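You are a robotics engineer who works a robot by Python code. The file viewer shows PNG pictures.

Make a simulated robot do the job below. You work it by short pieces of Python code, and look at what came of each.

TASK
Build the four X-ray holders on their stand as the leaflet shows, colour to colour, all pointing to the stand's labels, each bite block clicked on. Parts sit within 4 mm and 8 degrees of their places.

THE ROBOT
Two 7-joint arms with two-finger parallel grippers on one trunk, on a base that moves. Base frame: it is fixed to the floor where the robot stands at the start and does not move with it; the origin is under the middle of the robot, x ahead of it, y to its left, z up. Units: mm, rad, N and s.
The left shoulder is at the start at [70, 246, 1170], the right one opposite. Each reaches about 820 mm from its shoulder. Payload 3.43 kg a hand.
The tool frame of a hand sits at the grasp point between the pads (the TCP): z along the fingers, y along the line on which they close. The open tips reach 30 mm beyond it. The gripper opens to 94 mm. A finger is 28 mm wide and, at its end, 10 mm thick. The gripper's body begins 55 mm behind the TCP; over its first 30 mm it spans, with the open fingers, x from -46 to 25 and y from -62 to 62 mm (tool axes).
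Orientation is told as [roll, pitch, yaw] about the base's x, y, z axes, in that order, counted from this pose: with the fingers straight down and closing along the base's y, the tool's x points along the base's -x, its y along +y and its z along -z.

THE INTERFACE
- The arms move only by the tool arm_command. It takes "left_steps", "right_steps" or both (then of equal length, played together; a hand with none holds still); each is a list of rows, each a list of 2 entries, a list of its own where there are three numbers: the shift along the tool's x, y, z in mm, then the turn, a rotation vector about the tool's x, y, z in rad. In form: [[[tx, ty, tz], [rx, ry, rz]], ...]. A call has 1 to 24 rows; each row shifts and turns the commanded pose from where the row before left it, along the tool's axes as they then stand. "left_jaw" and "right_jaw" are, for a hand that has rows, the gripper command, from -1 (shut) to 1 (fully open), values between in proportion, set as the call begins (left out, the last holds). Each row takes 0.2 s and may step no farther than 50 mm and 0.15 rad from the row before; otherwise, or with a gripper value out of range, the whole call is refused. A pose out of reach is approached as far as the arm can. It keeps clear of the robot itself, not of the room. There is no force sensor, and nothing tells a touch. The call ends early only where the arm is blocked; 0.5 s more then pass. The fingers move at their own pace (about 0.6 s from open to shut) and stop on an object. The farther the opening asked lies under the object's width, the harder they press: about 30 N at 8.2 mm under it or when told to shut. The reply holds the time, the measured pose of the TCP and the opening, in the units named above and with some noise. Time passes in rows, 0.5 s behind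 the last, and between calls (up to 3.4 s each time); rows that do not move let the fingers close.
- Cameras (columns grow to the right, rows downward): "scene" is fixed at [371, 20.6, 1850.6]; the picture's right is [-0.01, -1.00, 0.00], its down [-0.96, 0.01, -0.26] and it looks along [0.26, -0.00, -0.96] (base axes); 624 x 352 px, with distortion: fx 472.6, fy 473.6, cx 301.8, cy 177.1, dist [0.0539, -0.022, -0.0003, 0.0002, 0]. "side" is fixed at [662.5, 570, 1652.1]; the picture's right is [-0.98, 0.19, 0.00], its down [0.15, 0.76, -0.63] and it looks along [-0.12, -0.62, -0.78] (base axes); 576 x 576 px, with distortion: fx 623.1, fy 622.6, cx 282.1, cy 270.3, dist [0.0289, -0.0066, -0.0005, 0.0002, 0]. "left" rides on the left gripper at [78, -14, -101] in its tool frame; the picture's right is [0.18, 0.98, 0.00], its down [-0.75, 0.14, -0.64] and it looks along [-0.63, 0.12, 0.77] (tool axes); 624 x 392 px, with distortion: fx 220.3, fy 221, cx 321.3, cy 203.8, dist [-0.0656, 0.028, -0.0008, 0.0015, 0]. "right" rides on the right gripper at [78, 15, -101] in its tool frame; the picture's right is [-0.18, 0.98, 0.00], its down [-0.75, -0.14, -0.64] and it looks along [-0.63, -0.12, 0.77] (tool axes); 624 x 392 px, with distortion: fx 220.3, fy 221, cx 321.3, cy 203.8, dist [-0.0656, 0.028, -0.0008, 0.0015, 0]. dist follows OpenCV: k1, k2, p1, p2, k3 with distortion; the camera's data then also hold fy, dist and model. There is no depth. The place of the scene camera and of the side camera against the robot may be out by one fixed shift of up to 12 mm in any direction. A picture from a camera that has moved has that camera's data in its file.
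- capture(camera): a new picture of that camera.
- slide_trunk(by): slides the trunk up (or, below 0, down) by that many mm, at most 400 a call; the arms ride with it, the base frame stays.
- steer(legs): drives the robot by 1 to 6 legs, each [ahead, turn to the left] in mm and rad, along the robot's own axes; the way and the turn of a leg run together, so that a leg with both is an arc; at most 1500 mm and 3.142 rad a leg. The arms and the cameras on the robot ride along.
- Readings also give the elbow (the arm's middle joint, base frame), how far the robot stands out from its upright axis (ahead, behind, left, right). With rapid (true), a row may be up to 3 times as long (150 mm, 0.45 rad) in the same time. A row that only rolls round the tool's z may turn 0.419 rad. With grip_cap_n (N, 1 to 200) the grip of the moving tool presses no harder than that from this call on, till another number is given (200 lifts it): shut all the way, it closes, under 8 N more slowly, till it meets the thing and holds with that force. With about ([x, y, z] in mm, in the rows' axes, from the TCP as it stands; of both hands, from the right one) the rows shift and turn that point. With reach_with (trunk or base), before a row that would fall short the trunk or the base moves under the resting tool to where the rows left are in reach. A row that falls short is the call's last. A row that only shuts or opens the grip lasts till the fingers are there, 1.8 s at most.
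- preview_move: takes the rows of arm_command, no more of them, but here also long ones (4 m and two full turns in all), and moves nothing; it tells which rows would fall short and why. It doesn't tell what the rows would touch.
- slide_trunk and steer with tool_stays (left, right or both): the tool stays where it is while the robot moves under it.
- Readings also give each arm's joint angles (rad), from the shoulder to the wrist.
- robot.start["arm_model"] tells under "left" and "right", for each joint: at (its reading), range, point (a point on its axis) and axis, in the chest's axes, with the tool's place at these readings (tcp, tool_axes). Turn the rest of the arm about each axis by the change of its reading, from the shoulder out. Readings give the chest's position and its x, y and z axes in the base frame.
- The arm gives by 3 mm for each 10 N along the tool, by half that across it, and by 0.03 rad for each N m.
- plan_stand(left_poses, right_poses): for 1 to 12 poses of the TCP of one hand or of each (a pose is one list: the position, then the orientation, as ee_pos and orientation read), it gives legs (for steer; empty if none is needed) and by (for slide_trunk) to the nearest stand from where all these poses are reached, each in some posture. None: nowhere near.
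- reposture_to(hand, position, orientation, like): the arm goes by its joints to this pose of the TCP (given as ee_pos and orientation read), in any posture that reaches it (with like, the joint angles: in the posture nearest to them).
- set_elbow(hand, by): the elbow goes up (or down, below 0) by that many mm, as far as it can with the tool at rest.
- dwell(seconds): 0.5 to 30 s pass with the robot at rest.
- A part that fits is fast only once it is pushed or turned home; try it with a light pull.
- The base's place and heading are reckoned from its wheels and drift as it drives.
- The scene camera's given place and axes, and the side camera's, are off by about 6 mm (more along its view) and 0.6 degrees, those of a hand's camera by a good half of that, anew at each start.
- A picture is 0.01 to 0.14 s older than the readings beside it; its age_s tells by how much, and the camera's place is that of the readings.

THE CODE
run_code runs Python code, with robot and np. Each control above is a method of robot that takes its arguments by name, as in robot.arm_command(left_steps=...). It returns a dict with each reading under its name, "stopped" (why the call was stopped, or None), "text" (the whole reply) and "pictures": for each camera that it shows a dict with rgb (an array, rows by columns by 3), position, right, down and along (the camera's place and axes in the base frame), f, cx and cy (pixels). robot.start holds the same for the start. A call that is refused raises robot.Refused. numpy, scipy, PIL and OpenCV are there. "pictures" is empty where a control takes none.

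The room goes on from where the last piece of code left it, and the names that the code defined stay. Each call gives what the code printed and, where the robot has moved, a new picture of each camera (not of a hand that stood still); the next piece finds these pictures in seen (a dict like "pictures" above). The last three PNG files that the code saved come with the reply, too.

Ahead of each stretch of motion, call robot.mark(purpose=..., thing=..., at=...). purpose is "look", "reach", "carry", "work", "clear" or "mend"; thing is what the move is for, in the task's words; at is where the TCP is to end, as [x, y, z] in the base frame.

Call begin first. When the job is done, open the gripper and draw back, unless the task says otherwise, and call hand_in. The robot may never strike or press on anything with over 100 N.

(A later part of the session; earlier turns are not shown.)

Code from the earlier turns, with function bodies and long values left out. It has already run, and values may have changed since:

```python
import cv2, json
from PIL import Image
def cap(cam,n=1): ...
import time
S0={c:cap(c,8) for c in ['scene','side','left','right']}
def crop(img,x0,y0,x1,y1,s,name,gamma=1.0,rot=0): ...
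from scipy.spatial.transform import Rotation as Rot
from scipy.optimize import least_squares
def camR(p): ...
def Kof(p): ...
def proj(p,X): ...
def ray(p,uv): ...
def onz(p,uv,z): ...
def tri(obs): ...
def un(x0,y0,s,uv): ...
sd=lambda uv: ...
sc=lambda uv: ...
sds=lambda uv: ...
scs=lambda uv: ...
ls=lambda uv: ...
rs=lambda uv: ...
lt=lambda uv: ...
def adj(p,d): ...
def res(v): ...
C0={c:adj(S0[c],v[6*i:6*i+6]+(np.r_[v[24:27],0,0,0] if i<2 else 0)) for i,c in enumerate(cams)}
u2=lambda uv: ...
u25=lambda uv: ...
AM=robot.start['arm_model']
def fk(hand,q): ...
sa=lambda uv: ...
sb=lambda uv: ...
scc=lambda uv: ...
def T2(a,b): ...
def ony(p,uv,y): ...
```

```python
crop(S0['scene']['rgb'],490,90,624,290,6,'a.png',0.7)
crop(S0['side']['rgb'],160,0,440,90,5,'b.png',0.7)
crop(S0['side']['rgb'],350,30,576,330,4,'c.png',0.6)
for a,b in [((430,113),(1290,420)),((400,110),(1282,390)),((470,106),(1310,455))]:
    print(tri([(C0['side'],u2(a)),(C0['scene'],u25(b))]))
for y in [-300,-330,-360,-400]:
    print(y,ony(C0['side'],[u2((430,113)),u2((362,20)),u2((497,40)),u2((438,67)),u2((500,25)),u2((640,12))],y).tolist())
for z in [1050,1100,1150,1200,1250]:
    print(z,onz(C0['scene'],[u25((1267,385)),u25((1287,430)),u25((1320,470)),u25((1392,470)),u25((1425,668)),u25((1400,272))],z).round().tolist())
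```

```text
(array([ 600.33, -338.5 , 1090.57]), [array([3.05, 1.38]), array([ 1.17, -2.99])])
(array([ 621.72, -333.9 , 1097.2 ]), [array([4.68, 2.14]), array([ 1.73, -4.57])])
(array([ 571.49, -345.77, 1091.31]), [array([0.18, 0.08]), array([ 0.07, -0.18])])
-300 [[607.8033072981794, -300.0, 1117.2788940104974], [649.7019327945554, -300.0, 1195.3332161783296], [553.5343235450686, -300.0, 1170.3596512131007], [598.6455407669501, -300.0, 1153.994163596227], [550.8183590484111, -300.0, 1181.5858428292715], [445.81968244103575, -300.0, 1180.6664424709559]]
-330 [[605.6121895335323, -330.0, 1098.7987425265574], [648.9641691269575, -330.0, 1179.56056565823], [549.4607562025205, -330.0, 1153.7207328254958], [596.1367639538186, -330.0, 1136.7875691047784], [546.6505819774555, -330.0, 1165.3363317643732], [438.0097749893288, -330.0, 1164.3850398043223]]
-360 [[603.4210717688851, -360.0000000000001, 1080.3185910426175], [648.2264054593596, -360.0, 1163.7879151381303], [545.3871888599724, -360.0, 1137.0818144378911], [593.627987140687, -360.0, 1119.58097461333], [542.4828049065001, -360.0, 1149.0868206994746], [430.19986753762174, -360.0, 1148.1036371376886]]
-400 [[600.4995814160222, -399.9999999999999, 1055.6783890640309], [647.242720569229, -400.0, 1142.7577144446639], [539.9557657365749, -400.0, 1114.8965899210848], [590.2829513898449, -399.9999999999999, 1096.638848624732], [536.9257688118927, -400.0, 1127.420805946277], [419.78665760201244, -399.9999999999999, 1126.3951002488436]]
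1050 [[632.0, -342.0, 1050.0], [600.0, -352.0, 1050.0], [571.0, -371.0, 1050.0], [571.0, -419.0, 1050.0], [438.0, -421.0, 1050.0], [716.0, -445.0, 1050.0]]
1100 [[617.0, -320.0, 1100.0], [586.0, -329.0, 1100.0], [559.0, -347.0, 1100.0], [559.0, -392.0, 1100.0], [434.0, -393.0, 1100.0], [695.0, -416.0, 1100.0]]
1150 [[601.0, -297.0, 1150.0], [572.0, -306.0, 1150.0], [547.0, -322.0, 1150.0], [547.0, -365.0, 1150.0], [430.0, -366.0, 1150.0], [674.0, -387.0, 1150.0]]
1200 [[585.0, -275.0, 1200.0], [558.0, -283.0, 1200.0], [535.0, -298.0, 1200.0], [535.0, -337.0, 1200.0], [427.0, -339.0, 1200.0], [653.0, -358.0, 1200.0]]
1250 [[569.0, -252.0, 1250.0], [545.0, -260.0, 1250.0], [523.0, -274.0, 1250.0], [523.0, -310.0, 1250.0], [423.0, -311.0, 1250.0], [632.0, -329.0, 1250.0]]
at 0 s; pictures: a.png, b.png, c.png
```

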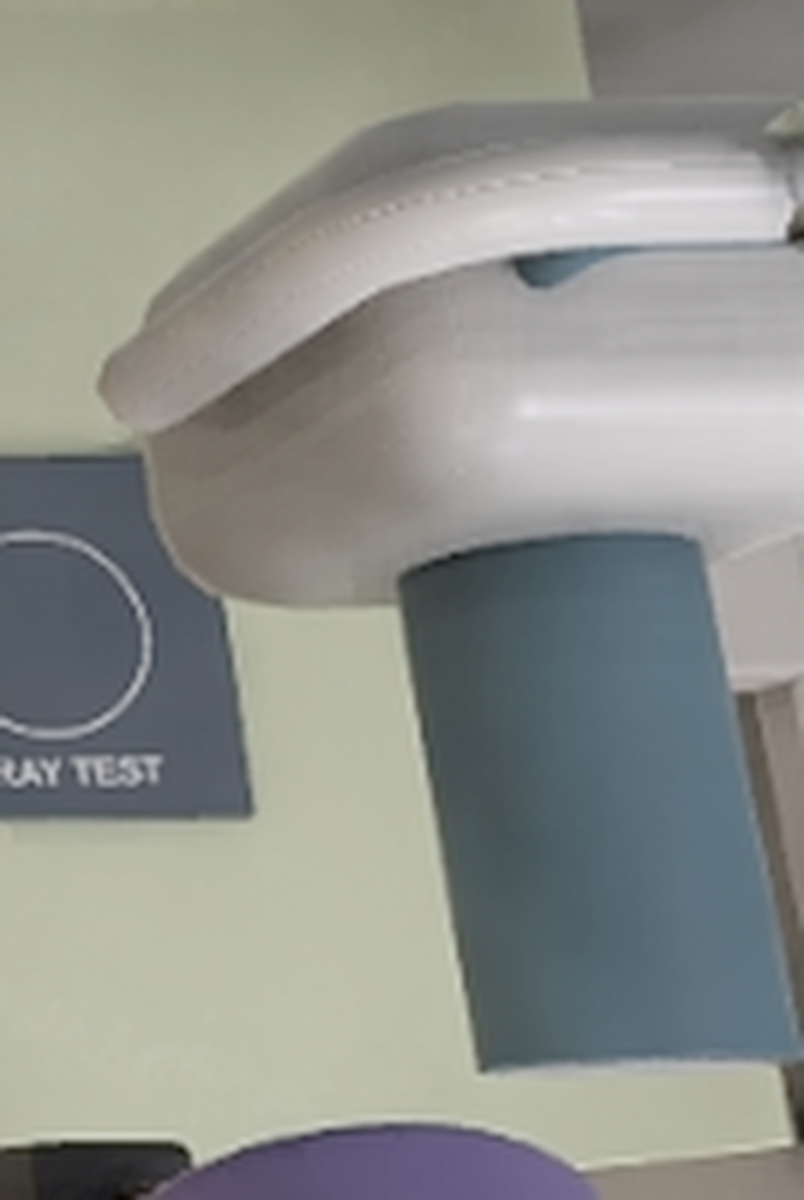

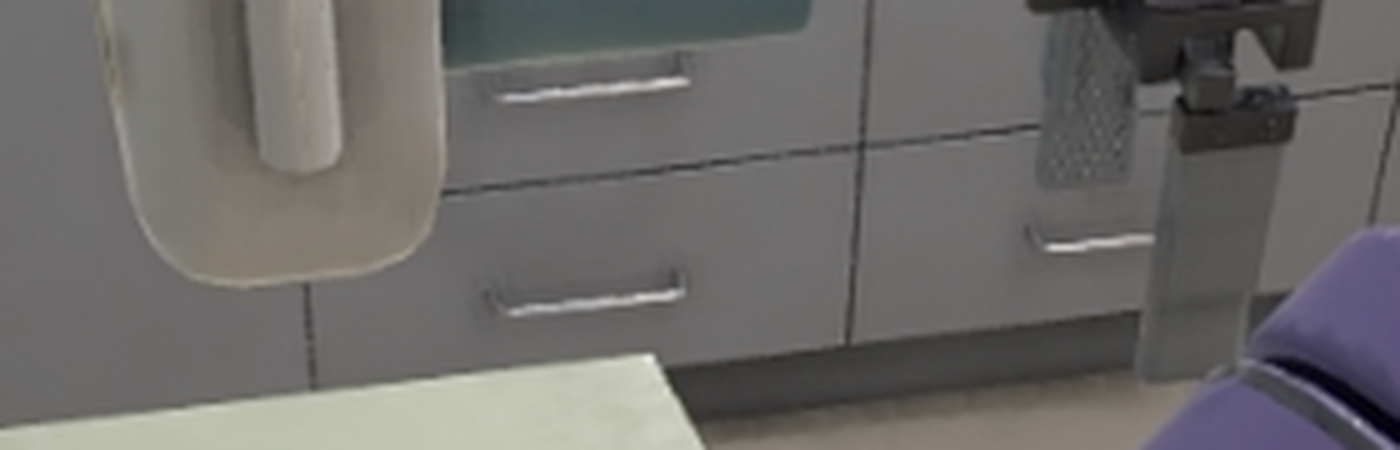

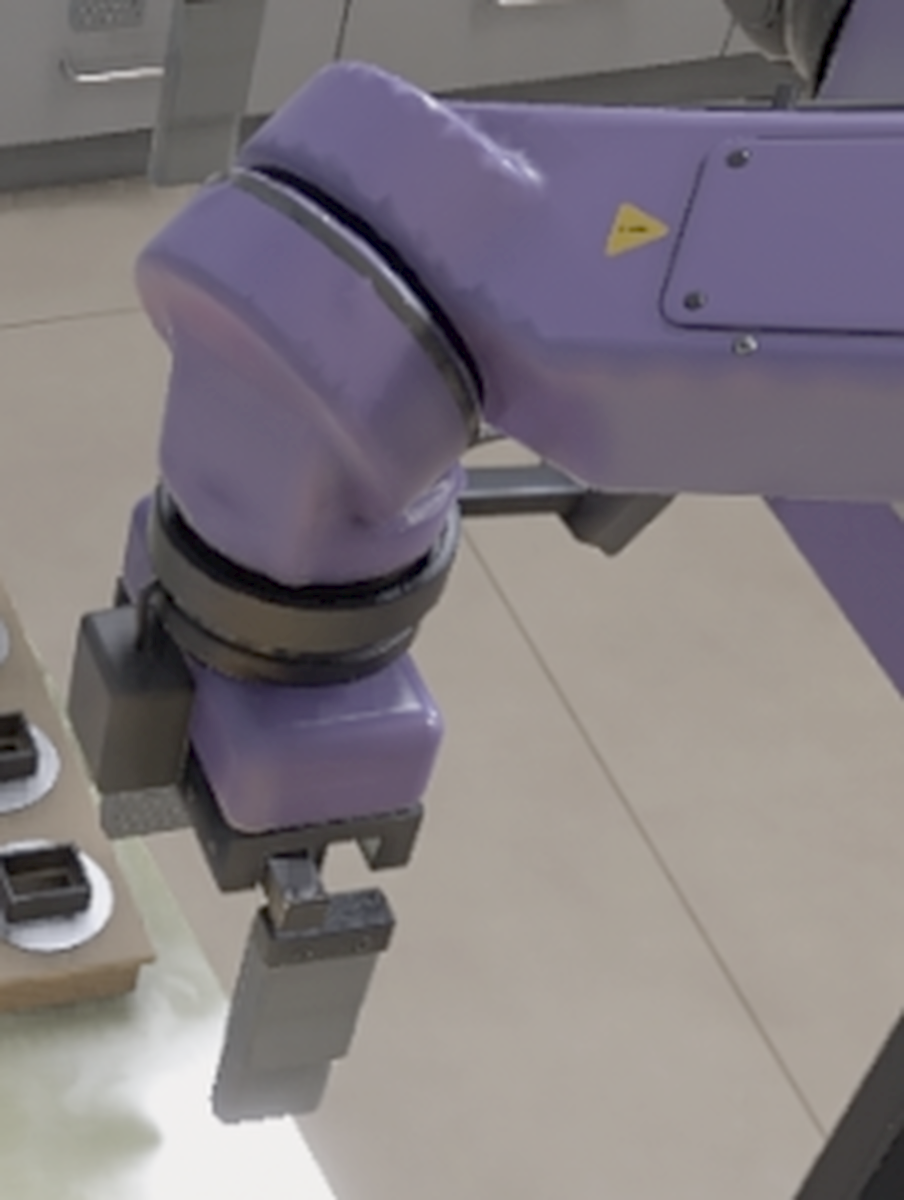

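```python
for z in [150,200,250,300,350]:
    print(z,onz(C0['side'],[u2(p) for p in [(900,712),(1015,690),(1062,716),(1040,1018),(1150,1000)]],z)[:,:2].round().tolist(), onz(C0['scene'],[u25((700,862)),u25((838,862)),u25((678,879)),u25((866,879))],z)[:,:2].round().tolist())
print(onz(C0['side'],[u2(p) for p in [(1020,745),(1110,925),(1152,925)]],280).round())
RD=np.diag([-1.,1,-1])
def Rori(o): return Rot.from_euler('xyz',o).as_matrix()@RD
def oriR(R): return Rot.from_matrix(R@RD).as_euler('xyz')
def Rtool(yaw,tilt=0):
    # tilt>0: wrist leans back toward the robot, about the closing axis; yaw = heading of the tray/stand; camera on the far side
    return Rot.from_euler('z',yaw).as_matrix()@Rot.from_euler('y',-tilt).as_matrix()@Rot.from_euler('z',np.pi).as_matrix()@RD
rng_=np.array(AM['left']['range'])
def ik(p,R,base,q0,zc=1169.5,w=0.02):
    Rb=Rot.from_euler('z',base[2]).as_matrix(); pc=Rb.T@(np.array(p)-[base[0],base[1],zc]); Rc=Rb.T@R
    def f(q):
        t,Rq,_=fk('left',q); return np.r_[(t-pc),200*Rot.from_matrix(Rq@Rc.T).as_rotvec(),w*10*(q-q0)]
    o=least_squares(f,np.clip(q0,rng_[:,0]+.01,rng_[:,1]-.01),bounds=(rng_[:,0],rng_[:,1]))
    t,Rq,pts=fk('left',o.x)
    return o.x,np.linalg.norm(o.fun[:6]),pts@Rb.T+[base[0],base[1],zc]
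for q4 in [0.1,0.4,0.6,0.8,1.0,1.5,2.0,2.3,2.51]:
    q=np.array(AM['left']['at']); q[3]=q4; pts=fk('left',q)[2]; print(q4,np.linalg.norm(pts[5]-pts[1]).round())
TG={'rodR':([721,-272,1020],0),'rodY':([720,-48,980],0),'ringY':([678,-273,935],0),'sB':([655,304,1070],.2),'sG':([704,66,970],.2),'col1':([426,-51,935],0),'col4':([428,-277,935],0),'sen1':([479,-51,935],0),'senB':([609,295,1040],.2)}
for base,zc in [((125,-40,-0.6),1170),((125,-40,-0.6),1250),((130,0,-0.8),1250),((150,150,-1.05),1200),((110,-110,-0.5),1250)]:
    print(base,zc)
    q0=np.array(AM['left']['at']); q0[6]-=np.pi
    for k,(p,y) in TG.items():
        q,e,pts=ik(p,Rtool(y),base,q0,zc); print('  ',k,q,round(e,1),pts[3].round(),np.linalg.norm(pts[5]-pts[1]).round())
```

```text
150 [[37.0, -249.0], [-135.0, -253.0], [-181.0, -201.0], [27.0, 179.0], [-109.0, 183.0]] [[247.0, 96.0], [246.0, -90.0], [226.0, 126.0], [225.0, -128.0]]
200 [[58.0, -222.0], [-108.0, -226.0], [-152.0, -175.0], [49.0, 192.0], [-83.0, 196.0]] [[251.0, 94.0], [250.0, -87.0], [231.0, 122.0], [229.0, -123.0]]
250 [[79.0, -195.0], [-81.0, -198.0], [-124.0, -150.0], [70.0, 204.0], [-57.0, 208.0]] [[255.0, 91.0], [254.0, -84.0], [235.0, 119.0], [234.0, -119.0]]
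300 [[100.0, -168.0], [-54.0, -171.0], [-95.0, -124.0], [91.0, 217.0], [-31.0, 221.0]] [[259.0, 89.0], [258.0, -81.0], [240.0, 116.0], [239.0, -115.0]]
350 [[121.0, -141.0], [-27.0, -144.0], [-67.0, -99.0], [113.0, 230.0], [-5.0, 234.0]] [[263.0, 87.0], [262.0, -78.0], [244.0, 113.0], [243.0, -111.0]]
[[ -37. -105.  280.]
 [ -39.  131.  280.]
 [ -85.  139.  280.]]
0.1 626.0
0.4 623.0
0.6 614.0
0.8 598.0
1.0 576.0
1.5 498.0
2.0 389.0
2.3 312.0
2.51 254.0
(125, -40, -0.6) 1170
   rodR [ 2.16  0.11  0.52  1.1  -0.12 -1.41 -1.71] 0.0 [ 543.   -5. 1309.] 564.0
   rodY [ 2.56  0.61  0.18  1.81 -0.5  -1.08 -1.89] 0.0 [ 542.  169. 1355.] 434.0
   ringY [ 2.11  0.07  0.47  1.29 -0.24 -1.12 -1.7 ] 0.0 [ 542.  -18. 1296.] 535.0
   sB [ 2.97  0.23 -1.03  1.95  0.25 -1.12 -3.  ] 22.4 [ 424.  162. 1440.] 401.0
   sG [ 2.75  1.52  0.33  2.01 -0.98 -1.81 -1.32] 0.0 [ 514.  342. 1183.] 387.0
   col1 [ 2.83 -0.15  0.41  2.51  0.14 -0.45 -2.02] 32.3 [ 384.   14. 1432.] 253.0
   col4 [ 2.54 -0.3   0.65  1.88 -0.07 -0.72 -1.45] 0.0 [ 407.  -59. 1380.] 417.0
   sen1 [ 2.82 -0.07  0.23  2.51  0.08 -0.38 -2.19] 9.7 [ 404.   35. 1434.] 253.0
   senB [ 2.97  0.17 -1.04  2.14  0.17 -0.96 -3.  ] 33.6 [ 416.  149. 1444.] 354.0
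(125, -40, -0.6) 1250
   rodR [ 2.02  0.1   0.49  1.1  -0.21 -1.24 -1.76] 0.0 [ 554.  -18. 1353.] 564.0
   rodY [ 2.35  0.58  0.18  1.78 -0.62 -0.87 -1.93] 0.0 [ 569.  141. 1403.] 441.0
   ringY [ 1.93  0.03  0.44  1.21 -0.31 -0.99 -1.74] 0.0 [ 552.  -37. 1328.] 548.0
   sB [ 2.97  0.41 -1.    2.02  0.02 -0.82 -3.  ] 14.4 [ 450.  205. 1498.] 384.0
   sG [ 2.59  0.69 -0.18  1.97 -0.69 -0.71 -1.95] 0.0 [ 543.  201. 1422.] 397.0
   col1 [ 1.91  0.79  0.72  2.51 -1.56 -1.22 -0.5 ] 10.8 [ 606.  161. 1301.] 253.0
   col4 [ 2.32 -0.4   0.56  1.81 -0.23 -0.55 -1.41] 0.0 [ 421.  -99. 1409.] 433.0
   sen1 [ 2.18  0.74  0.47  2.47 -1.54 -0.96 -0.72] 0.0 [ 589.  165. 1357.] 266.0
   senB [ 2.97  0.39 -1.03  2.2  -0.1  -0.62 -3.  ] 19.7 [ 447.  201. 1501.] 339.0
(130, 0, -0.8) 1250
   rodR [ 2.12  0.27  0.38  1.27 -0.25 -1.15 -1.7 ] 0.0 [ 580.  -15. 1374.] 539.0
   rodY [ 2.53  0.66 -0.06  1.91 -0.64 -0.78 -1.89] 0.0 [ 591.  135. 1420.] 410.0
   ringY [ 2.01  0.18  0.34  1.35 -0.33 -0.9  -1.69] 0.0 [ 575.  -43. 1347.] 525.0
   sB [ 2.97  0.35 -1.22  2.13  0.05 -0.77 -3.  ] 33.1 [ 484.  169. 1507.] 357.0
   sG [ 2.17  1.88  0.79  2.1  -1.26 -1.79 -1.28] 0.0 [ 528.  349. 1195.] 364.0
   col1 [ 1.86  0.88  0.74  2.51 -1.54 -1.29 -0.35] 22.0 [ 644.  125. 1285.] 253.0
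   col4 [ 2.34 -0.37  0.45  1.85 -0.07 -0.51 -1.47] 0.0 [ 418. -110. 1416.] 424.0
   sen1 [ 1.96  1.12  0.64  2.51 -1.57 -1.31 -0.58] 5.0 [ 634.  197. 1282.] 253.0
   senB [ 2.97  0.34 -1.24  2.31 -0.1  -0.54 -3.  ] 36.3 [ 482.  167. 1508.] 308.0
(150, 150, -1.05) 1200
   rodR [ 2.06  0.29  0.39  0.96 -0.11 -1.42 -1.54] 0.0 [ 590.   21. 1308.] 582.0
   rodY [ 2.65  0.58 -0.11  1.89 -0.44 -0.88 -1.74] 0.0 [ 608.  171. 1398.] 415.0
   ringY [ 1.98  0.23  0.36  1.09 -0.19 -1.15 -1.54] 0.0 [ 582.    4. 1288.] 565.0
   sB [ 2.97 -0.02 -1.33  2.39  0.34 -0.9  -3.  ] 26.5 [ 446.  174. 1485.] 288.0
   sG [ 2.19  1.89  0.92  2.19 -1.09 -1.99 -0.87] 0.0 [ 621.  391. 1146.] 341.0
   col1 [ 2.7  -0.18  0.38  2.43  0.05 -0.27 -1.59] 0.0 [ 416.   54. 1444.] 275.0
   col4 [ 2.24 -0.23  0.41  1.51 -0.04 -0.86 -1.23] 0.0 [ 448.  -31. 1353.] 496.0
   sen1 [ 2.65 -0.07  0.21  2.4  -0.07 -0.29 -1.67] 0.0 [ 456.   59. 1441.] 285.0
   senB [ 2.97 -0.02 -1.31  2.51  0.29 -0.79 -3.  ] 34.7 [ 448.  174. 1484.] 253.0
(110, -110, -0.5) 1250
   rodR [ 2.05  0.13  0.5   1.17 -0.25 -1.21 -1.84] 0.0 [ 536.  -35. 1360.] 554.0
   rodY [ 2.32  0.64  0.21  1.72 -0.64 -0.93 -2.03] 0.0 [ 538.  129. 1390.] 454.0
   ringY [ 1.96  0.07  0.44  1.29 -0.36 -0.95 -1.82] 0.0 [ 537.  -53. 1336.] 535.0
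   sB [ 2.97  0.57 -0.93  1.8  -0.05 -0.94 -3.  ] 8.8 [ 424.  200. 1474.] 436.0
   sG [ 2.56  0.81 -0.12  1.85 -0.73 -0.85 -2.03] 0.0 [ 507.  196. 1399.] 424.0
   col1 [ 1.84  1.06  0.74  2.51 -1.54 -1.36 -0.8 ] 23.4 [ 545.  211. 1270.] 253.0
   col4 [ 2.41 -0.4   0.55  1.97 -0.17 -0.43 -1.61] 0.0 [ 398. -132. 1426.] 396.0
   sen1 [ 2.27  0.92  0.33  2.49 -1.57 -1.02 -0.96] 0.0 [ 535.  195. 1346.] 259.0
   senB [ 2.97  0.54 -0.98  1.98 -0.15 -0.76 -3.  ] 16.9 [ 421.  193. 1480.] 393.0
at 0 s; pictures: none, as the robot has not moved
```

```python
m=AM['left']; AX=np.array(m['axis']); AX/=np.linalg.norm(AX,axis=1,keepdims=True); PP=np.array(m['point']); AT=np.array(m['at'])
def rod_(a,t):
    K=np.array([[0,-a[2],a[1]],[a[2],0,-a[0]],[-a[1],a[0],0]]); return np.eye(3)+np.sin(t)*K+(1-np.cos(t))*K@K
def fkJ(q):
    R=np.eye(3);t=np.zeros(3);pts=np.zeros((7,3));axs=np.zeros((7,3))
    for i in range(7):
        pts[i]=R@PP[i]+t; axs[i]=R@AX[i]; Ri=rod_(AX[i],q[i]-AT[i]); t=R@(PP[i]-Ri@PP[i])+t; R=R@Ri
    p=R@np.array(m['tcp'])+t
    J=np.r_[np.cross(axs,p-pts).T,200*axs.T]
    return p,R@np.array(m['tool_axes']).T,J,pts
def ik2(p,R,base,zc,q0,it=60):
    Rb=rod_([0,0,1],base[2]); pc=Rb.T@(np.array(p)-[base[0],base[1],zc]); Rc=Rb.T@R; q=q0.copy()
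    for k in range(it):
        t,Rq,J,pts=fkJ(q); E=Rc@Rq.T; e=np.r_[pc-t,200*cv2.Rodrigues(E)[0].ravel()]
        Jp=J.T@np.linalg.inv(J@J.T+25*np.eye(6))
        g=np.exp(-(q-rng_[:,0])/0.25)-np.exp(-(rng_[:,1]-q)/0.25)
        dq=Jp@e+(np.eye(7)-Jp@J)@np.clip(g,-1,1)*0.3*(k<it-5)
        dq*=min(1,0.3/np.abs(dq).max()); q=np.clip(q+dq,rng_[:,0],rng_[:,1])
    return q,np.linalg.norm(e),pts@Rb.T+[base[0],base[1],zc]
qn=np.array([2.4,0.8,0.3,1.8,-0.6,-1.3,-1.8])
t=time.time(); out=[]
for bx in [80,120]:
  for by in [-120,-60,0,80,150]:
    for h in [-0.3,-0.5,-0.7,-0.9,-1.1]:
        S=np.array([bx+70*np.cos(h)-246*np.sin(h),by+70*np.sin(h)+246*np.cos(h)])
        dr=np.linalg.norm(S-[721,-272]); dc=np.linalg.norm(S-[426,-51]); ds=np.linalg.norm(S-[609,295])
        if dr<625 and dc>215: out.append((bx,by,h,S.round(),dr.round(),dc.round(),ds.round()))
for o in out: print(o)
for base,zc in [((120,-60,-0.45),1250),((120,0,-0.65),1250),((120,80,-0.9),1250),((120,150,-1.1),1250)]:
    print(base,zc)
    for k,(p,y) in TG.items():
        q,e,pts=ik2(p,Rtool(y),base,zc,qn); print('  ',k,q,round(e,1),'margin',np.minimum(q-rng_[:,0],rng_[:,1]-q).min().round(2),pts[3].round(),np.linalg.norm(pts[5]-pts[1]).round())
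print(time.time()-t)
```

```text
(80, -120, -0.3, array([220.,  94.]), np.float64(621.0), np.float64(252.0), np.float64(438.0))
(80, -60, -0.5, array([259., 122.]), np.float64(607.0), np.float64(240.0), np.float64(390.0))
(80, 0, -0.7, array([292., 143.]), np.float64(597.0), np.float64(236.0), np.float64(352.0))
(80, 80, -0.9, array([316., 178.]), np.float64(605.0), np.float64(254.0), np.float64(315.0))
(80, 150, -1.1, array([331., 199.]), np.float64(612.0), np.float64(268.0), np.float64(294.0))
(120, -120, -0.3, array([260.,  94.]), np.float64(589.0), np.float64(221.0), np.float64(403.0))
(120, 0, -0.5, array([299., 182.]), np.float64(620.0), np.float64(265.0), np.float64(329.0))
(120, 0, -0.7, array([332., 143.]), np.float64(569.0), np.float64(216.0), np.float64(316.0))
(120, 80, -0.9, array([356., 178.]), np.float64(579.0), np.float64(239.0), np.float64(279.0))
(120, 150, -1.1, array([371., 199.]), np.float64(587.0), np.float64(256.0), np.float64(257.0))
(120, -60, -0.45) 1250
   rodR [ 1.73  0.1   1.06  0.86 -0.65 -1.57 -1.57] 0.0 margin 0.5 [ 552.    9. 1282.] 592.0
   rodY [ 2.06  0.71  0.66  1.63 -0.85 -1.19 -1.73] 0.0 margin 0.89 [ 560.  195. 1338.] 473.0
   ringY [ 1.62  0.12  1.04  1.02 -0.84 -1.37 -1.49] 0.0 margin 0.52 [ 556.   14. 1250.] 574.0
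   sB [ 2.97  0.51 -0.79  1.94 -0.1  -0.87 -2.9 ] 3.8 margin 0.0 [ 416.  247. 1486.] 404.0
   sG [ 2.27  1.03  0.43  1.83 -1.01 -1.19 -1.63] 0.0 margin 0.68 [ 521.  289. 1332.] 429.0
   col1 [ 2.08  0.55  0.62  2.49 -1.57 -0.98 -0.61] 0.0 margin 0.02 [ 561.  154. 1354.] 260.0
   col4 [ 1.63  0.1   1.17  1.74 -1.19 -1.38 -0.67] 0.0 margin 0.5 [ 553.    6. 1256.] 449.0
   sen1 [ 2.14  0.61  0.55  2.38 -1.45 -0.92 -0.88] 0.0 margin 0.14 [ 555.  174. 1362.] 291.0
   senB [ 2.97  0.48 -0.86  2.12 -0.18 -0.69 -2.95] 14.5 margin 0.0 [ 413.  243. 1489.] 359.0
(120, 0, -0.65) 1250
   rodR [ 1.81  0.23  0.91  0.94 -0.57 -1.48 -1.53] 0.0 margin 0.63 [ 577.   17. 1300.] 583.0
   rodY [ 2.18  0.85  0.52  1.73 -0.89 -1.16 -1.61] 0.0 margin 0.78 [ 594.  209. 1345.] 451.0
   ringY [ 1.7   0.23  0.9   1.07 -0.75 -1.28 -1.46] 0.0 margin 0.63 [ 579.   14. 1268.] 568.0
   sB [ 2.97  0.38 -1.04  2.11  0.04 -0.77 -3.  ] 23.6 margin 0.0 [ 452.  222. 1503.] 363.0
   sG [ 2.6   1.02  0.02  1.96 -1.   -1.04 -1.57] 0.0 margin 0.37 [ 556.  287. 1365.] 400.0
   col1 [ 2.11  0.54  0.6   2.49 -1.56 -0.94 -0.43] 0.0 margin 0.03 [ 592.  121. 1361.] 261.0
   col4 [ 1.7   0.14  1.09  1.69 -1.12 -1.29 -0.64] 0.0 margin 0.54 [ 564.  -10. 1275.] 460.0
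   sen1 [ 2.19  0.62  0.49  2.4  -1.47 -0.88 -0.71] 0.0 margin 0.12 [ 590.  149. 1371.] 285.0
   senB [ 2.97  0.37 -1.09  2.28 -0.08 -0.59 -3.  ] 37.2 margin 0.0 [ 450.  222. 1504.] 317.0
(120, 80, -0.9) 1250
   rodR [ 1.88  0.37  0.73  0.96 -0.47 -1.42 -1.5 ] 0.0 margin 0.77 [ 593.   21. 1313.] 581.0
   rodY [ 2.35  1.03  0.36  1.8  -0.95 -1.19 -1.47] 0.0 margin 0.62 [ 629.  227. 1340.] 436.0
   ringY [ 1.76  0.35  0.73  1.06 -0.63 -1.21 -1.45] 0.0 margin 0.75 [ 592.   11. 1282.] 568.0
   sB [ 2.97  0.28 -1.29  2.26  0.09 -0.7  -3.  ] 43.6 margin 0.0 [ 475.  202. 1515.] 323.0
   sG [ 2.64  0.55 -0.42  2.05 -0.4  -0.53 -2.07] 0.0 margin 0.32 [ 569.  170. 1449.] 376.0
   col1 [ 2.17  0.55  0.53  2.45 -1.53 -0.87 -0.3 ] 0.0 margin 0.06 [ 604.   88. 1374.] 270.0
   col4 [ 1.8   0.21  0.95  1.6  -1.   -1.18 -0.67] 0.0 margin 0.61 [ 561.  -22. 1299.] 478.0
   sen1 [ 2.27  0.63  0.39  2.38 -1.45 -0.81 -0.57] 0.0 margin 0.13 [ 609.  120. 1383.] 289.0
   senB [ 2.97  0.27 -1.33  2.43 -0.04 -0.52 -3.  ] 56.9 margin 0.0 [ 473.  202. 1516.] 277.0
(120, 150, -1.1) 1250
   rodR [ 1.9   0.47  0.61  0.9  -0.38 -1.42 -1.51] 0.0 margin 0.86 [ 592.   21. 1312.] 588.0
   rodY [ 2.57  1.02  0.04  1.8  -0.88 -1.08 -1.47] 0.0 margin 0.4 [ 640.  216. 1362.] 435.0
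   ringY [ 1.78  0.45  0.62  0.99 -0.52 -1.2  -1.47] 0.0 margin 0.85 [ 590.   10. 1282.] 577.0
   sB [ 2.97  0.22 -1.45  2.34  0.14 -0.66 -3.  ] 47.8 margin 0.0 [ 477.  196. 1521.] 301.0
   sG [ 2.66  0.5  -0.58  2.08 -0.15 -0.47 -2.22] 0.0 margin 0.31 [ 570.  149. 1457.] 370.0
   col1 [ 2.25  0.55  0.43  2.4  -1.46 -0.78 -0.29] 0.0 margin 0.12 [ 594.   73. 1388.] 285.0
   col4 [ 1.86  0.26  0.81  1.51 -0.87 -1.1  -0.74] 0.0 margin 0.66 [ 546.  -25. 1313.] 496.0
   sen1 [ 2.34  0.63  0.27  2.34 -1.39 -0.73 -0.55] 0.0 margin 0.17 [ 604.  103. 1396.] 300.0
   senB [ 2.97  0.22 -1.48  2.51  0.   -0.48 -3.  ] 61.3 margin 0.0 [ 475.  196. 1522.] 255.0
2.179152727127075
at 0 s; pictures: none, as the robot has not moved
```

```python
def rows_from(p0,R0,poses):
    rows=[]
    for p,R in poses:
        rows.append([list(map(float,R0.T@(np.array(p)-p0))),list(map(float,Rot.from_matrix(R0.T@R).as_rotvec()))]); p0,R0=np.array(p,float),R
    return rows
def tochest(p,R,base,zc):
    Rb=rod_([0,0,1],base[2]); return Rb.T@(np.array(p,float)-[base[0],base[1],zc])+[0,0,1169.5],Rb.T@R
p0=np.array(robot.start['left_ee_pos']); R0=Rori(robot.start['left_orientation'])
def test(base,zc,seq):
    poses=[tochest(p,R,base,zc) for p,R in seq]
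    r=robot.preview_move(left_steps=rows_from(p0,R0,poses)); return r
seq=[([620,0,1080],Rtool(-1.6)),([721,-272,1030],Rtool(0,0.15)),([721,-272,980],Rtool(0,0.15)),([680,0,1070],Rtool(.1)),([655,304,1070],Rtool(.2)),([655,304,965],Rtool(.2)),([600,200,1080],Rtool(.2)),([426,-51,1000],Rtool(0)),([426,-51,935],Rtool(0)),([520,100,1070],Rtool(.1)),([609,295,1070],Rtool(.2)),([609,295,965],Rtool(.2)),([609,295,1070],Rtool(.2)),([428,-277,935],Rtool(0))]
r=test((120,-60,-0.45),1250,seq); print(r)
```

```text
{'stopped': None, 'text': "left hand would fall short: row 2, 3, 4, 5, 8, 9, 10, 11, 14 (row 2: the arm would meet the robot's body; short by 142.0 mm and 0.768 rad; another posture of the arm reaches the last pose; with reach_with the robot looks for a place from which the rows are in reach)", 'left hand would fall short': "row 2, 3, 4, 5, 8, 9, 10, 11, 14 (row 2: the arm would meet the robot's body; short by 142.0 mm and 0.768 rad; another posture of the arm reaches the last pose; with reach_with the robot looks for a place from which the rows are in reach)", 'pictures': {}}
at 0 s; pictures: scene, side
```

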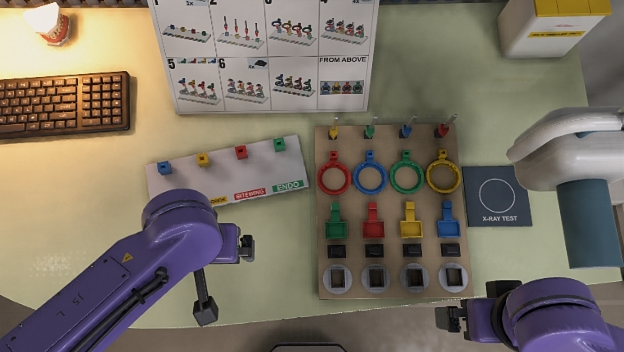

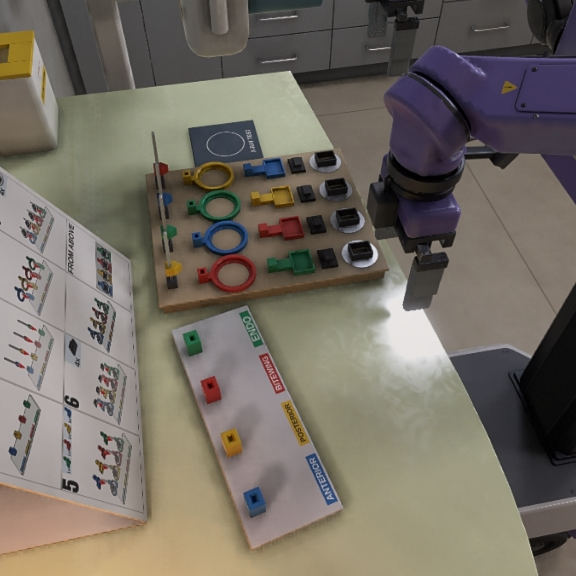

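```python
def mkseq(far,tl=0.15):
    def R(y,t=0): 
        return Rtool(y,t) if far else Rot.from_euler('z',y).as_matrix()@Rot.from_euler('y',-t).as_matrix()@RD
    return [([600,50,1080],Rtool(1.6) if far else R(0)),([721,-272,1030],R(0,tl)),([721,-272,980],R(0,tl)),([680,0,1070],R(.1)),([655,304,1070],R(.2)),([655,304,965],R(.2)),([600,200,1080],R(.2)),([426,-51,1000],R(0)),([426,-51,935],R(0)),([520,100,1070],R(.1)),([609,295,1070],R(.2)),([609,295,965],R(.2)),([609,295,1070],R(.2)),([428,-277,935],R(0))]
for base,zc in [((120,-60,-0.45),1250),((120,-20,-0.55),1250),((120,-20,-0.55),1170),((90,-80,-0.4),1250)]:
    for far in [True,False]:
        print(base,zc,far,test(base,zc,mkseq(far))['text'])
```

```text
(120, -60, -0.45) 1250 True left hand would fall short: row 8, 9, 10, 11 (row 8: joint 4 at its end (1 is at the shoulder); short by 209.0 mm and 0.14 rad; another posture of the arm reaches the last pose; with reach_with the robot looks for a place from which the rows are in reach)
(120, -60, -0.45) 1250 False left hand would fall short: row 8, 9, 10, 11, 14 (row 8: joint 1, 4 at its end (1 is at the shoulder); short by 211.0 mm and 0.14 rad; another posture of the arm reaches the last pose; with reach_with the robot looks for a place from which the rows are in reach)
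(120, -20, -0.55) 1250 True left hand would fall short: row 8, 9, 10, 11, 14 (row 8: joint 4 at its end (1 is at the shoulder); short by 245.0 mm and 0.157 rad; another posture of the arm reaches the last pose; with reach_with the robot looks for a place from which the rows are in reach)
(120, -20, -0.55) 1250 False left hand would fall short: row 8, 9, 10, 11, 14 (row 8: joint 4 at its end (1 is at the shoulder); short by 245.0 mm and 0.157 rad; another posture of the arm reaches the last pose; with reach_with the robot looks for a place from which the rows are in reach)
(120, -20, -0.55) 1170 True left hand would fall short: row 8, 9, 10, 11, 14 (row 8: joint 4 at its end (1 is at the shoulder); short by 219.0 mm and 0.14 rad; another posture of the arm reaches the last pose; with reach_with the robot looks for a place from which the rows are in reach)
(120, -20, -0.55) 1170 False left hand would fall short: row 8, 9, 10, 11, 14 (row 8: joint 4 at its end (1 is at the shoulder); short by 219.0 mm and 0.14 rad; another posture of the arm reaches the last pose; with reach_with the robot looks for a place from which the rows are in reach)
(90, -80, -0.4) 1250 True left hand would fall short: row 8, 10 (row 8: joint 4 at its end (1 is at the shoulder); short by 102.0 mm and 0.052 rad; another posture of the arm reaches the last pose; with reach_with the robot looks for a place from which the rows are in reach)
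(90, -80, -0.4) 1250 False left hand would fall short: row 8, 10 (row 8: joint 4 at its end (1 is at the shoulder); short by 109.0 mm and 0.07 rad; another posture of the arm reaches the last pose; with reach_with the robot looks for a place from which the rows are in reach)
at 0 s; pictures: scene, side
```

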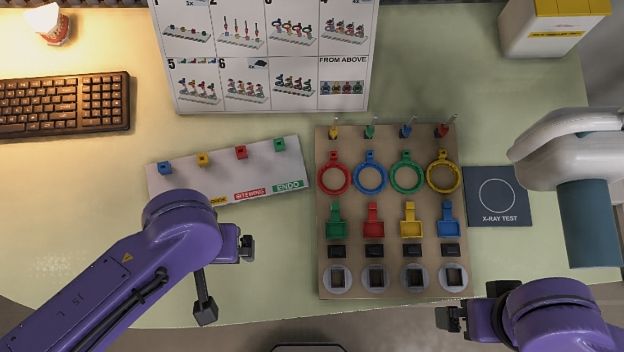

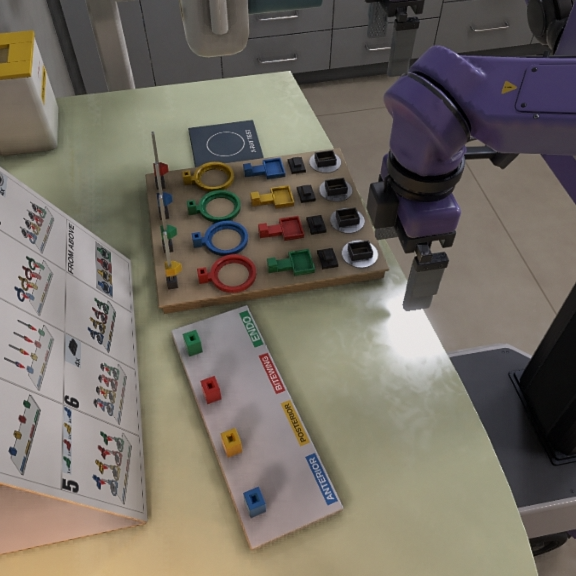

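```python
LOG=[]
def show(r):
    print({k:r[k] for k in ['stopped','clock','left_ee_pos','left_orientation','left_width','left_joint angles','left_elbow','robot x, y, heading','chest position'] if k in r})
robot.mark(purpose='reach',thing='yellow rod (indicator arm)',at=[584,-140,1140])
r=robot.steer(legs=[[125,-0.55]]); ST=r
print(r['text'])
H1={c:cap(c,4) for c in ['left','side','scene']}
p=H1['left']; Rt=Rori(r['left_orientation']); print(Rt.T@(p['position']-r['left_ee_pos']), Rt.T@camR(p))
crop(H1['left']['rgb'],0,0,624,392,2.5,'a.png',0.8)
```

```text
clock: 2.6
left_ee_pos: [583.9, -142.4, 1139.2]
left_orientation: [0.001, 0.0, -0.552]
left_width: 93.8
left_joint angles: [2.747, 0.436, 0.625, 1.845, -0.171, -1.494, 1.15]
left_elbow: [471.8, 163.8, 1408.7]
right_ee_pos: [303.4, -413.8, 1166.8]
right_orientation: [0.002, -0.002, -0.551]
right_width: 93.8
right_joint angles: [2.929, 0.976, 0.719, 2.182, -0.237, -1.897, 1.499]
right_elbow: [-19.7, -500.9, 1339.6]
trunk travel left (down, up): [-750.0, 90.0]
robot x, y, heading: [117.4, -31.0, -0.548]
stands out: [510.0, 272.0, 428.0, 553.0]
chest position: [118.7, -33.2, 1170.9]
chest axes: [[0.8516, -0.5243, 0.0001], [0.5243, 0.8516, -0.0002], [0.0, 0.0002, 1.0]]
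[  77.77  -12.44 -102.91] [[ 0.19 -0.75 -0.63]
 [ 0.98  0.14  0.12]
 [ 0.   -0.64  0.77]]
at 3 s; pictures: scene, right, left, side, a.png
```

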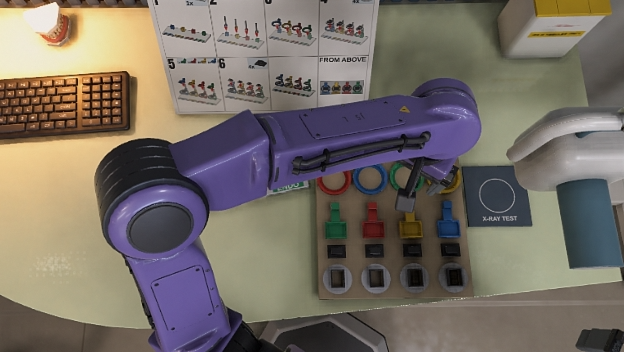

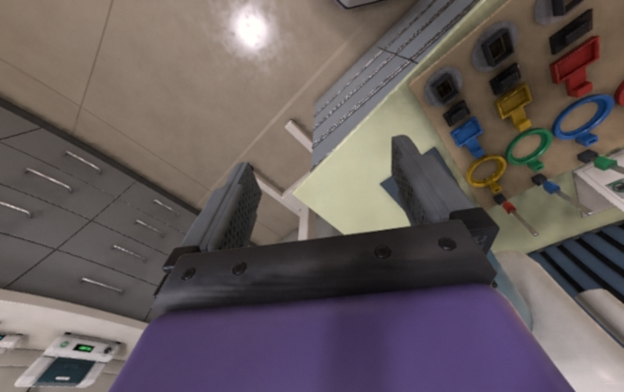

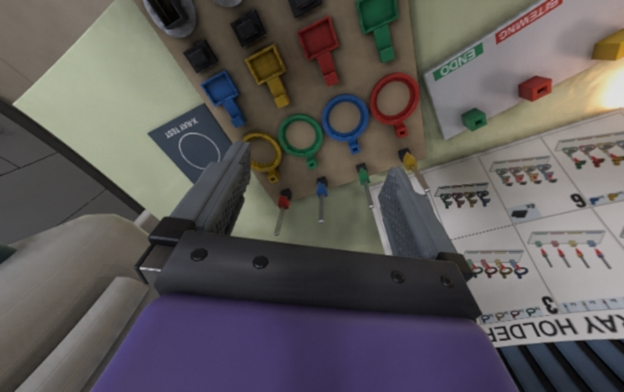

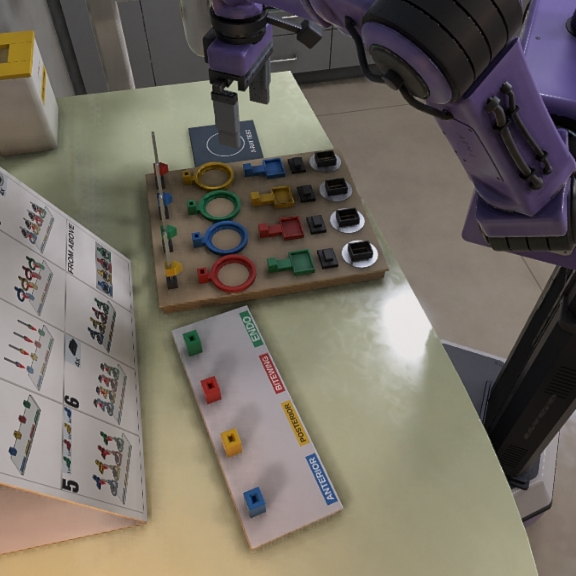

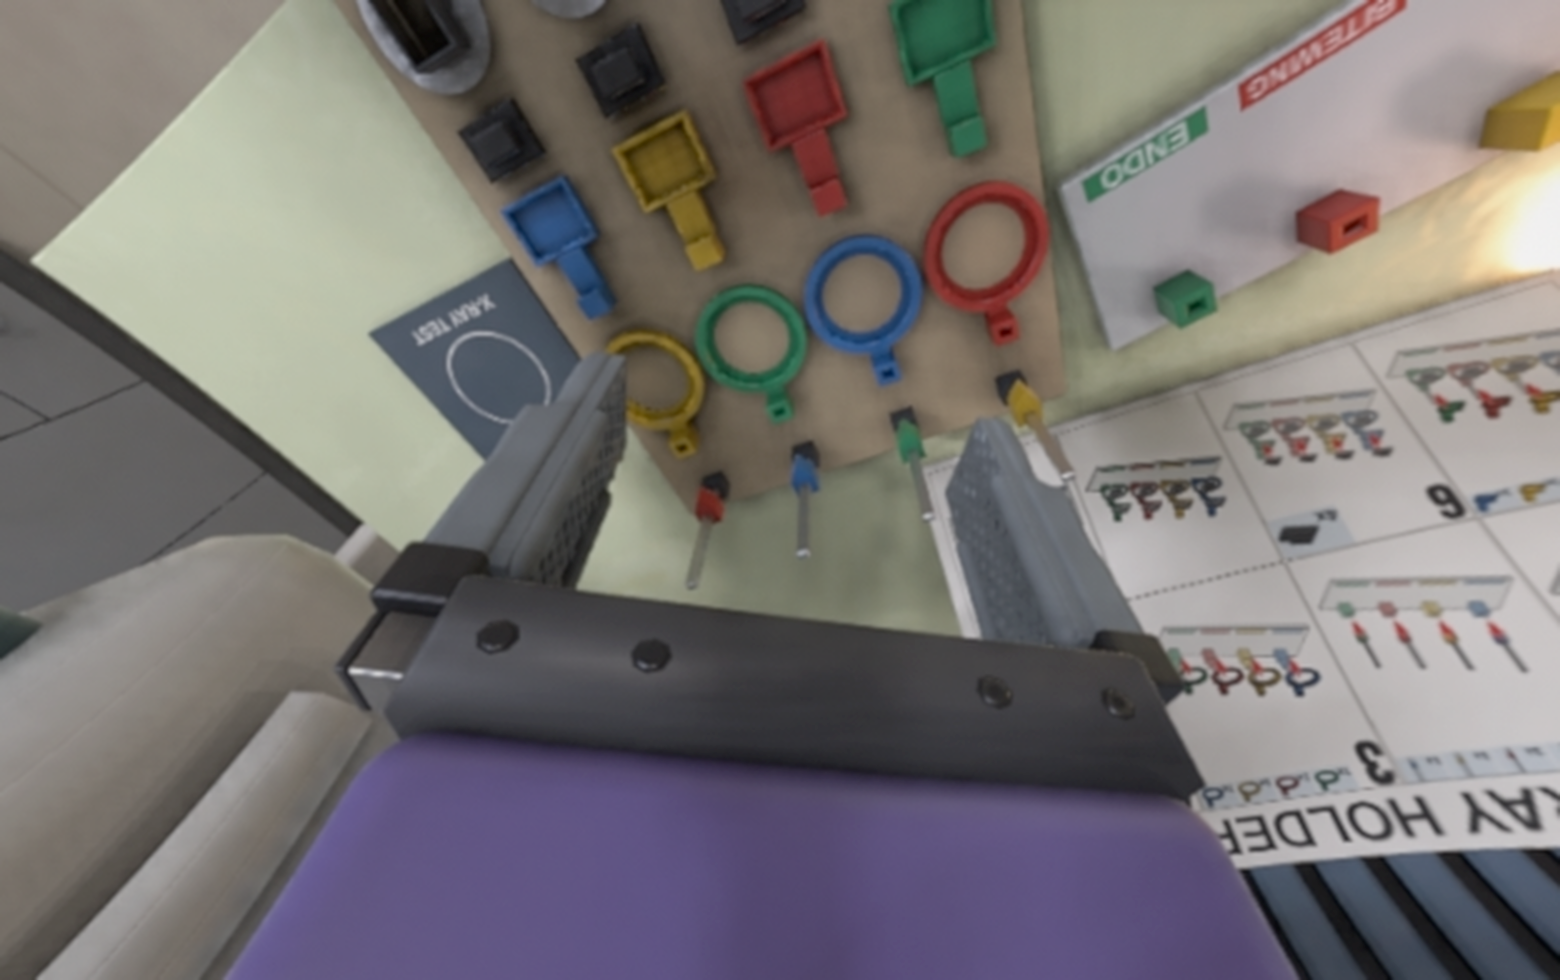

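```python
from scipy.spatial.transform import Slerp
CMD={'p':np.array(ST['left_ee_pos'],float),'R':Rori([-0.0005,0.0005,-0.552])}
def plan(wps,v=45,w=0.145,blend=25,vend=None,p0=None,R0=None):
    # wps: list of (p,R); rounded corners, eased start and end
    p0=CMD['p'] if p0 is None else p0; R0=CMD['R'] if R0 is None else R0
    Ps=[np.array(p0,float)]+[np.array(p,float) for p,_ in wps]; Rs=[R0]+[R for _,R in wps]
    L=[max(np.linalg.norm(Ps[i+1]-Ps[i]),Rot.from_matrix(Rs[i].T@Rs[i+1]).magnitude()*v/w,1e-3) for i in range(len(wps))]
    S=np.r_[0,np.cumsum(L)]; sl=Slerp(S,Rot.from_matrix(Rs)); Ps=np.array(Ps)
    def pos(s):
        for i in range(1,len(S)-1):
            b=min(blend,L[i-1]*(0.5 if i>1 else 0.7),L[i]*(0.5 if i<len(S)-2 else 0.7))
            if abs(s-S[i])<b:
                t=(s-S[i]+b)/(2*b); A=lin(S[i]-b);B=lin(S[i]+b); return (1-t)**2*A+2*t*(1-t)*Ps[i]+t*t*B
        return lin(s)
    def lin(s): return np.array([np.interp(s,S,Ps[:,k]) for k in range(3)])
    vend=v*0.35 if vend is None else vend
    n=1
    while True:
        st=np.array([min(v,v*0.45*(i+1),vend*(1.7**(n-1-i))) for i in range(n)])
        if st.sum()>=S[-1]-1e-6: break
        n+=1
    ss=np.minimum(np.cumsum(st*S[-1]/st.sum()),S[-1])
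    return [(pos(s),sl(s).as_matrix()) for s in ss]
def run(poses,jaw=None,cap_n=None,tag='',quiet=False):
    global ST
    for i in range(0,len(poses),24):
        ch=poses[i:i+24]; kw={'left_steps':rows_from(CMD['p'],CMD['R'],ch)}
        if jaw is not None: kw['left_jaw']=float(jaw)
        if cap_n is not None: kw['grip_cap_n']=cap_n
        r=robot.arm_command(**kw); ST=r
        CMD['p'],CMD['R']=np.array(ch[-1][0],float),ch[-1][1]
        e=np.array(r['left_ee_pos'])-CMD['p']; er=Rot.from_matrix(Rori(r['left_orientation'])@CMD['R'].T).as_rotvec()
        LOG.append(dict(tag=tag,p=CMD['p'].copy(),R=CMD['R'].copy(),pm=np.array(r['left_ee_pos']),Rm=Rori(r['left_orientation']),q=np.array(r['left_joint angles']),w=r['left_width']))
        if not quiet or r['stopped']: print(tag,'n',len(ch),'t',r['clock'],'cmd',CMD['p'],'err',e,'mrad',(er*1000).round(),'w',r['left_width'],'q',r['left_joint angles'],'stop',r['stopped'])
        if r['stopped']: print(r['text']); raise RuntimeError('stopped')
    return r
def jw(mm): return float(np.clip(mm/47.0-1,-1,1))
def pv(poses): return robot.preview_move(left_steps=rows_from(CMD['p'],CMD['R'],poses))['text']
SH={}
def shot(name,n=3):
    p=cap('left',n); p['cmd']=(CMD['p'].copy(),CMD['R'].copy()); p['meas']=(np.array(ST['left_ee_pos']),Rori(ST['left_orientation'])); p['w']=ST['left_width']; p['q']=np.array(ST['left_joint angles']); SH[name]=p; return p
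p=H1['left']; p['cmd']=(CMD['p'].copy(),CMD['R'].copy()); p['meas']=(np.array(ST['left_ee_pos']),Rori(ST['left_orientation'])); p['w']=93.8; p['q']=np.array(ST['left_joint angles']); SH['h1']=p
ps=plan([([705,-48,1085],Rori([0,0,-1.9]))],vend=30)
print(len(ps),pv(ps))
robot.mark(purpose='reach',thing='yellow rod (indicator arm)',at=[705,-48,1085])
r=run(ps,jaw=jw(34),tag='to rodY mid')
p=shot('h2',6)
crop(p['rgb'],380,0,624,392,4,'a.png',1.0,1)
```

```text
11 every row is in reach
to rodY mid n 11 t 5.3 cmd [ 705.  -48. 1085.] err [ 0.5  2.5 -0.8] mrad [-6.  1. -1.] w 33.4 q [2.435, 0.897, 0.764, 1.73, -0.557, -1.726, -0.234] stop None
at 5 s; pictures: scene, left, side, a.png
```

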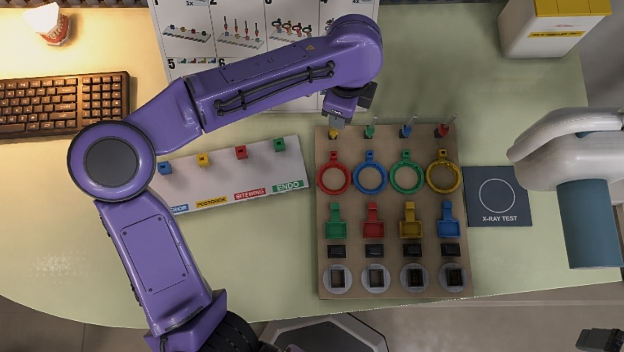

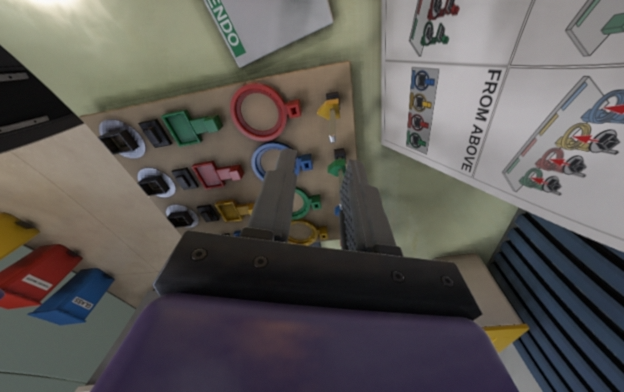

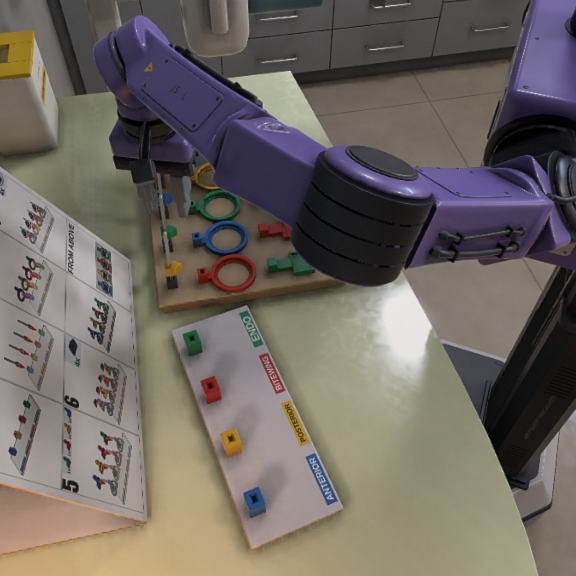

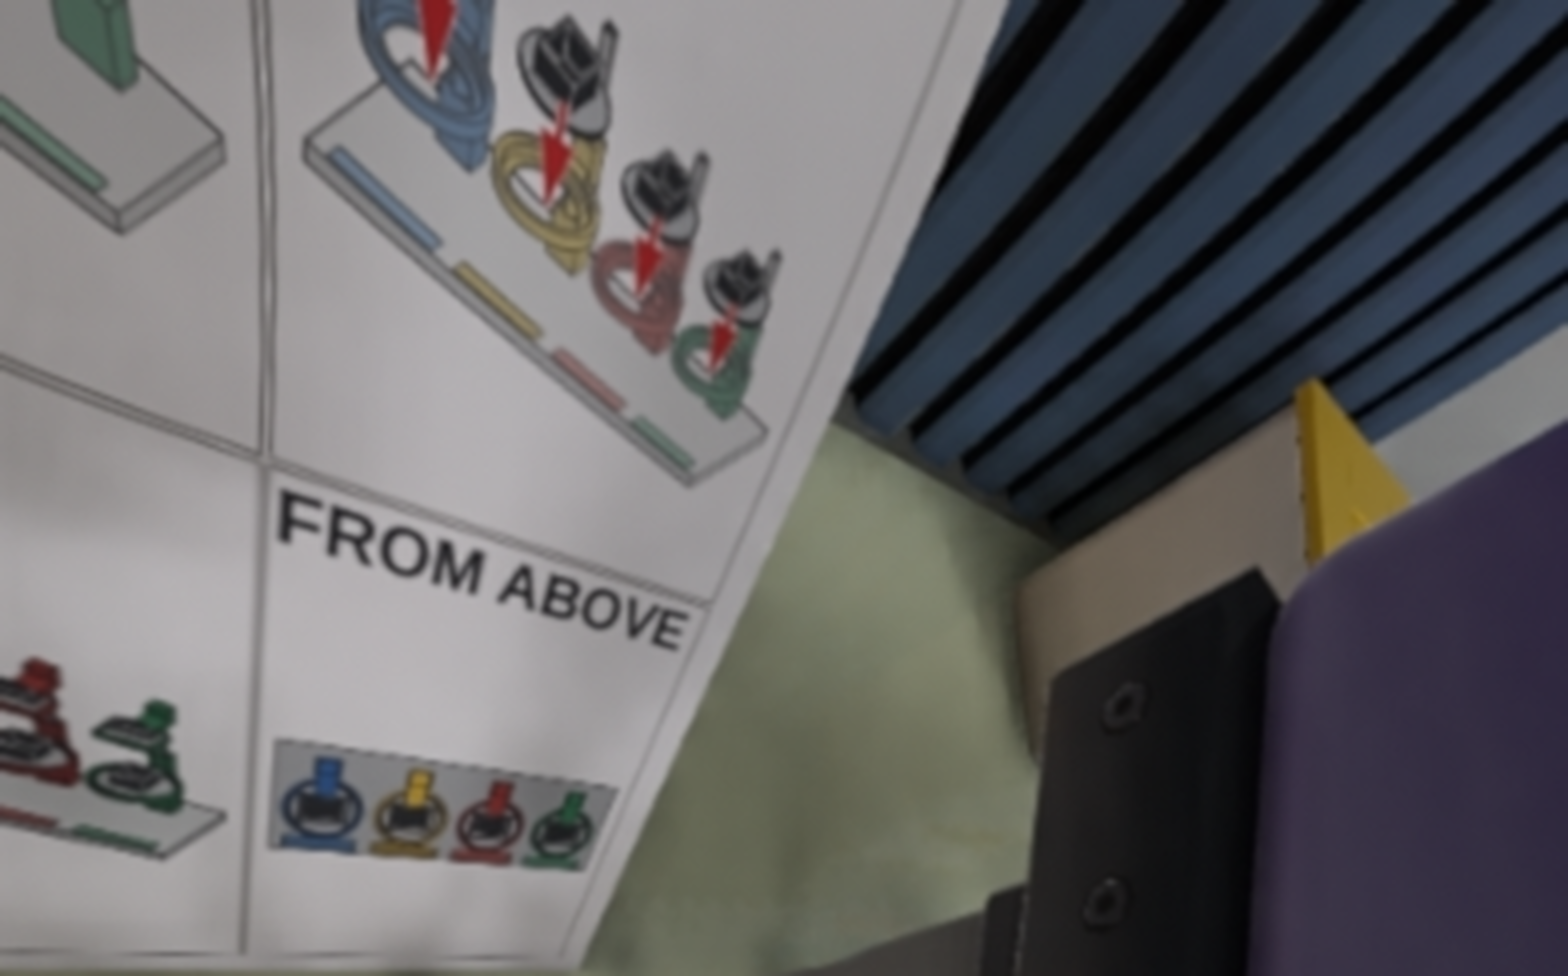

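```python
p=shot('h2',16)
hh=lambda uv:np.array([623-((uv[1]+0.5)/4-0.5),(uv[0]+0.5)/4-0.5])
Xm,e=tri([(p,hh((265,460))),(C0['scene'],un(265,0,12,(640,679)))]); print(Xm,e)
def rect(p,o,ex,ey,w,h,s):
    a,b=np.meshgrid(np.arange(int(w*s))/s,np.arange(int(h*s))/s)
    X=o+a[...,None]*ex+b[...,None]*ey
    uv=proj(p,X.reshape(-1,3)).reshape(a.shape+(2,)).astype(np.float32)
    return cv2.remap(p['rgb'],uv[...,0],uv[...,1],cv2.INTER_LANCZOS4)
up=Xm-np.array([787,Xm[1],872]); up/=np.linalg.norm(up); print(up)
im=rect(p,Xm+up*95+[0,5,0],np.array([0,-1.,0]),-up,105,80,14)
im=cv2.addWeighted(im,2.0,cv2.GaussianBlur(im,(0,0),9),-1.0,0)
Image.fromarray((255*(im/255.)**0.7).astype(np.uint8)).save('a.png')
im=rect(p,Xm-up*45+[0,50,0],np.array([0,-1.,0]),-up,150,60,10)
im=cv2.addWeighted(im,2.0,cv2.GaussianBlur(im,(0,0),9),-1.0,0)
Image.fromarray((255*(im/255.)**0.7).astype(np.uint8)).save('b.png')
```

```text
[866.28 -17.19 976.5 ] [array([ 0.12, -0.07]), array([0.02, 0.03])]
[0.6 0.  0.8]
at 5 s; pictures: a.png, b.png
```

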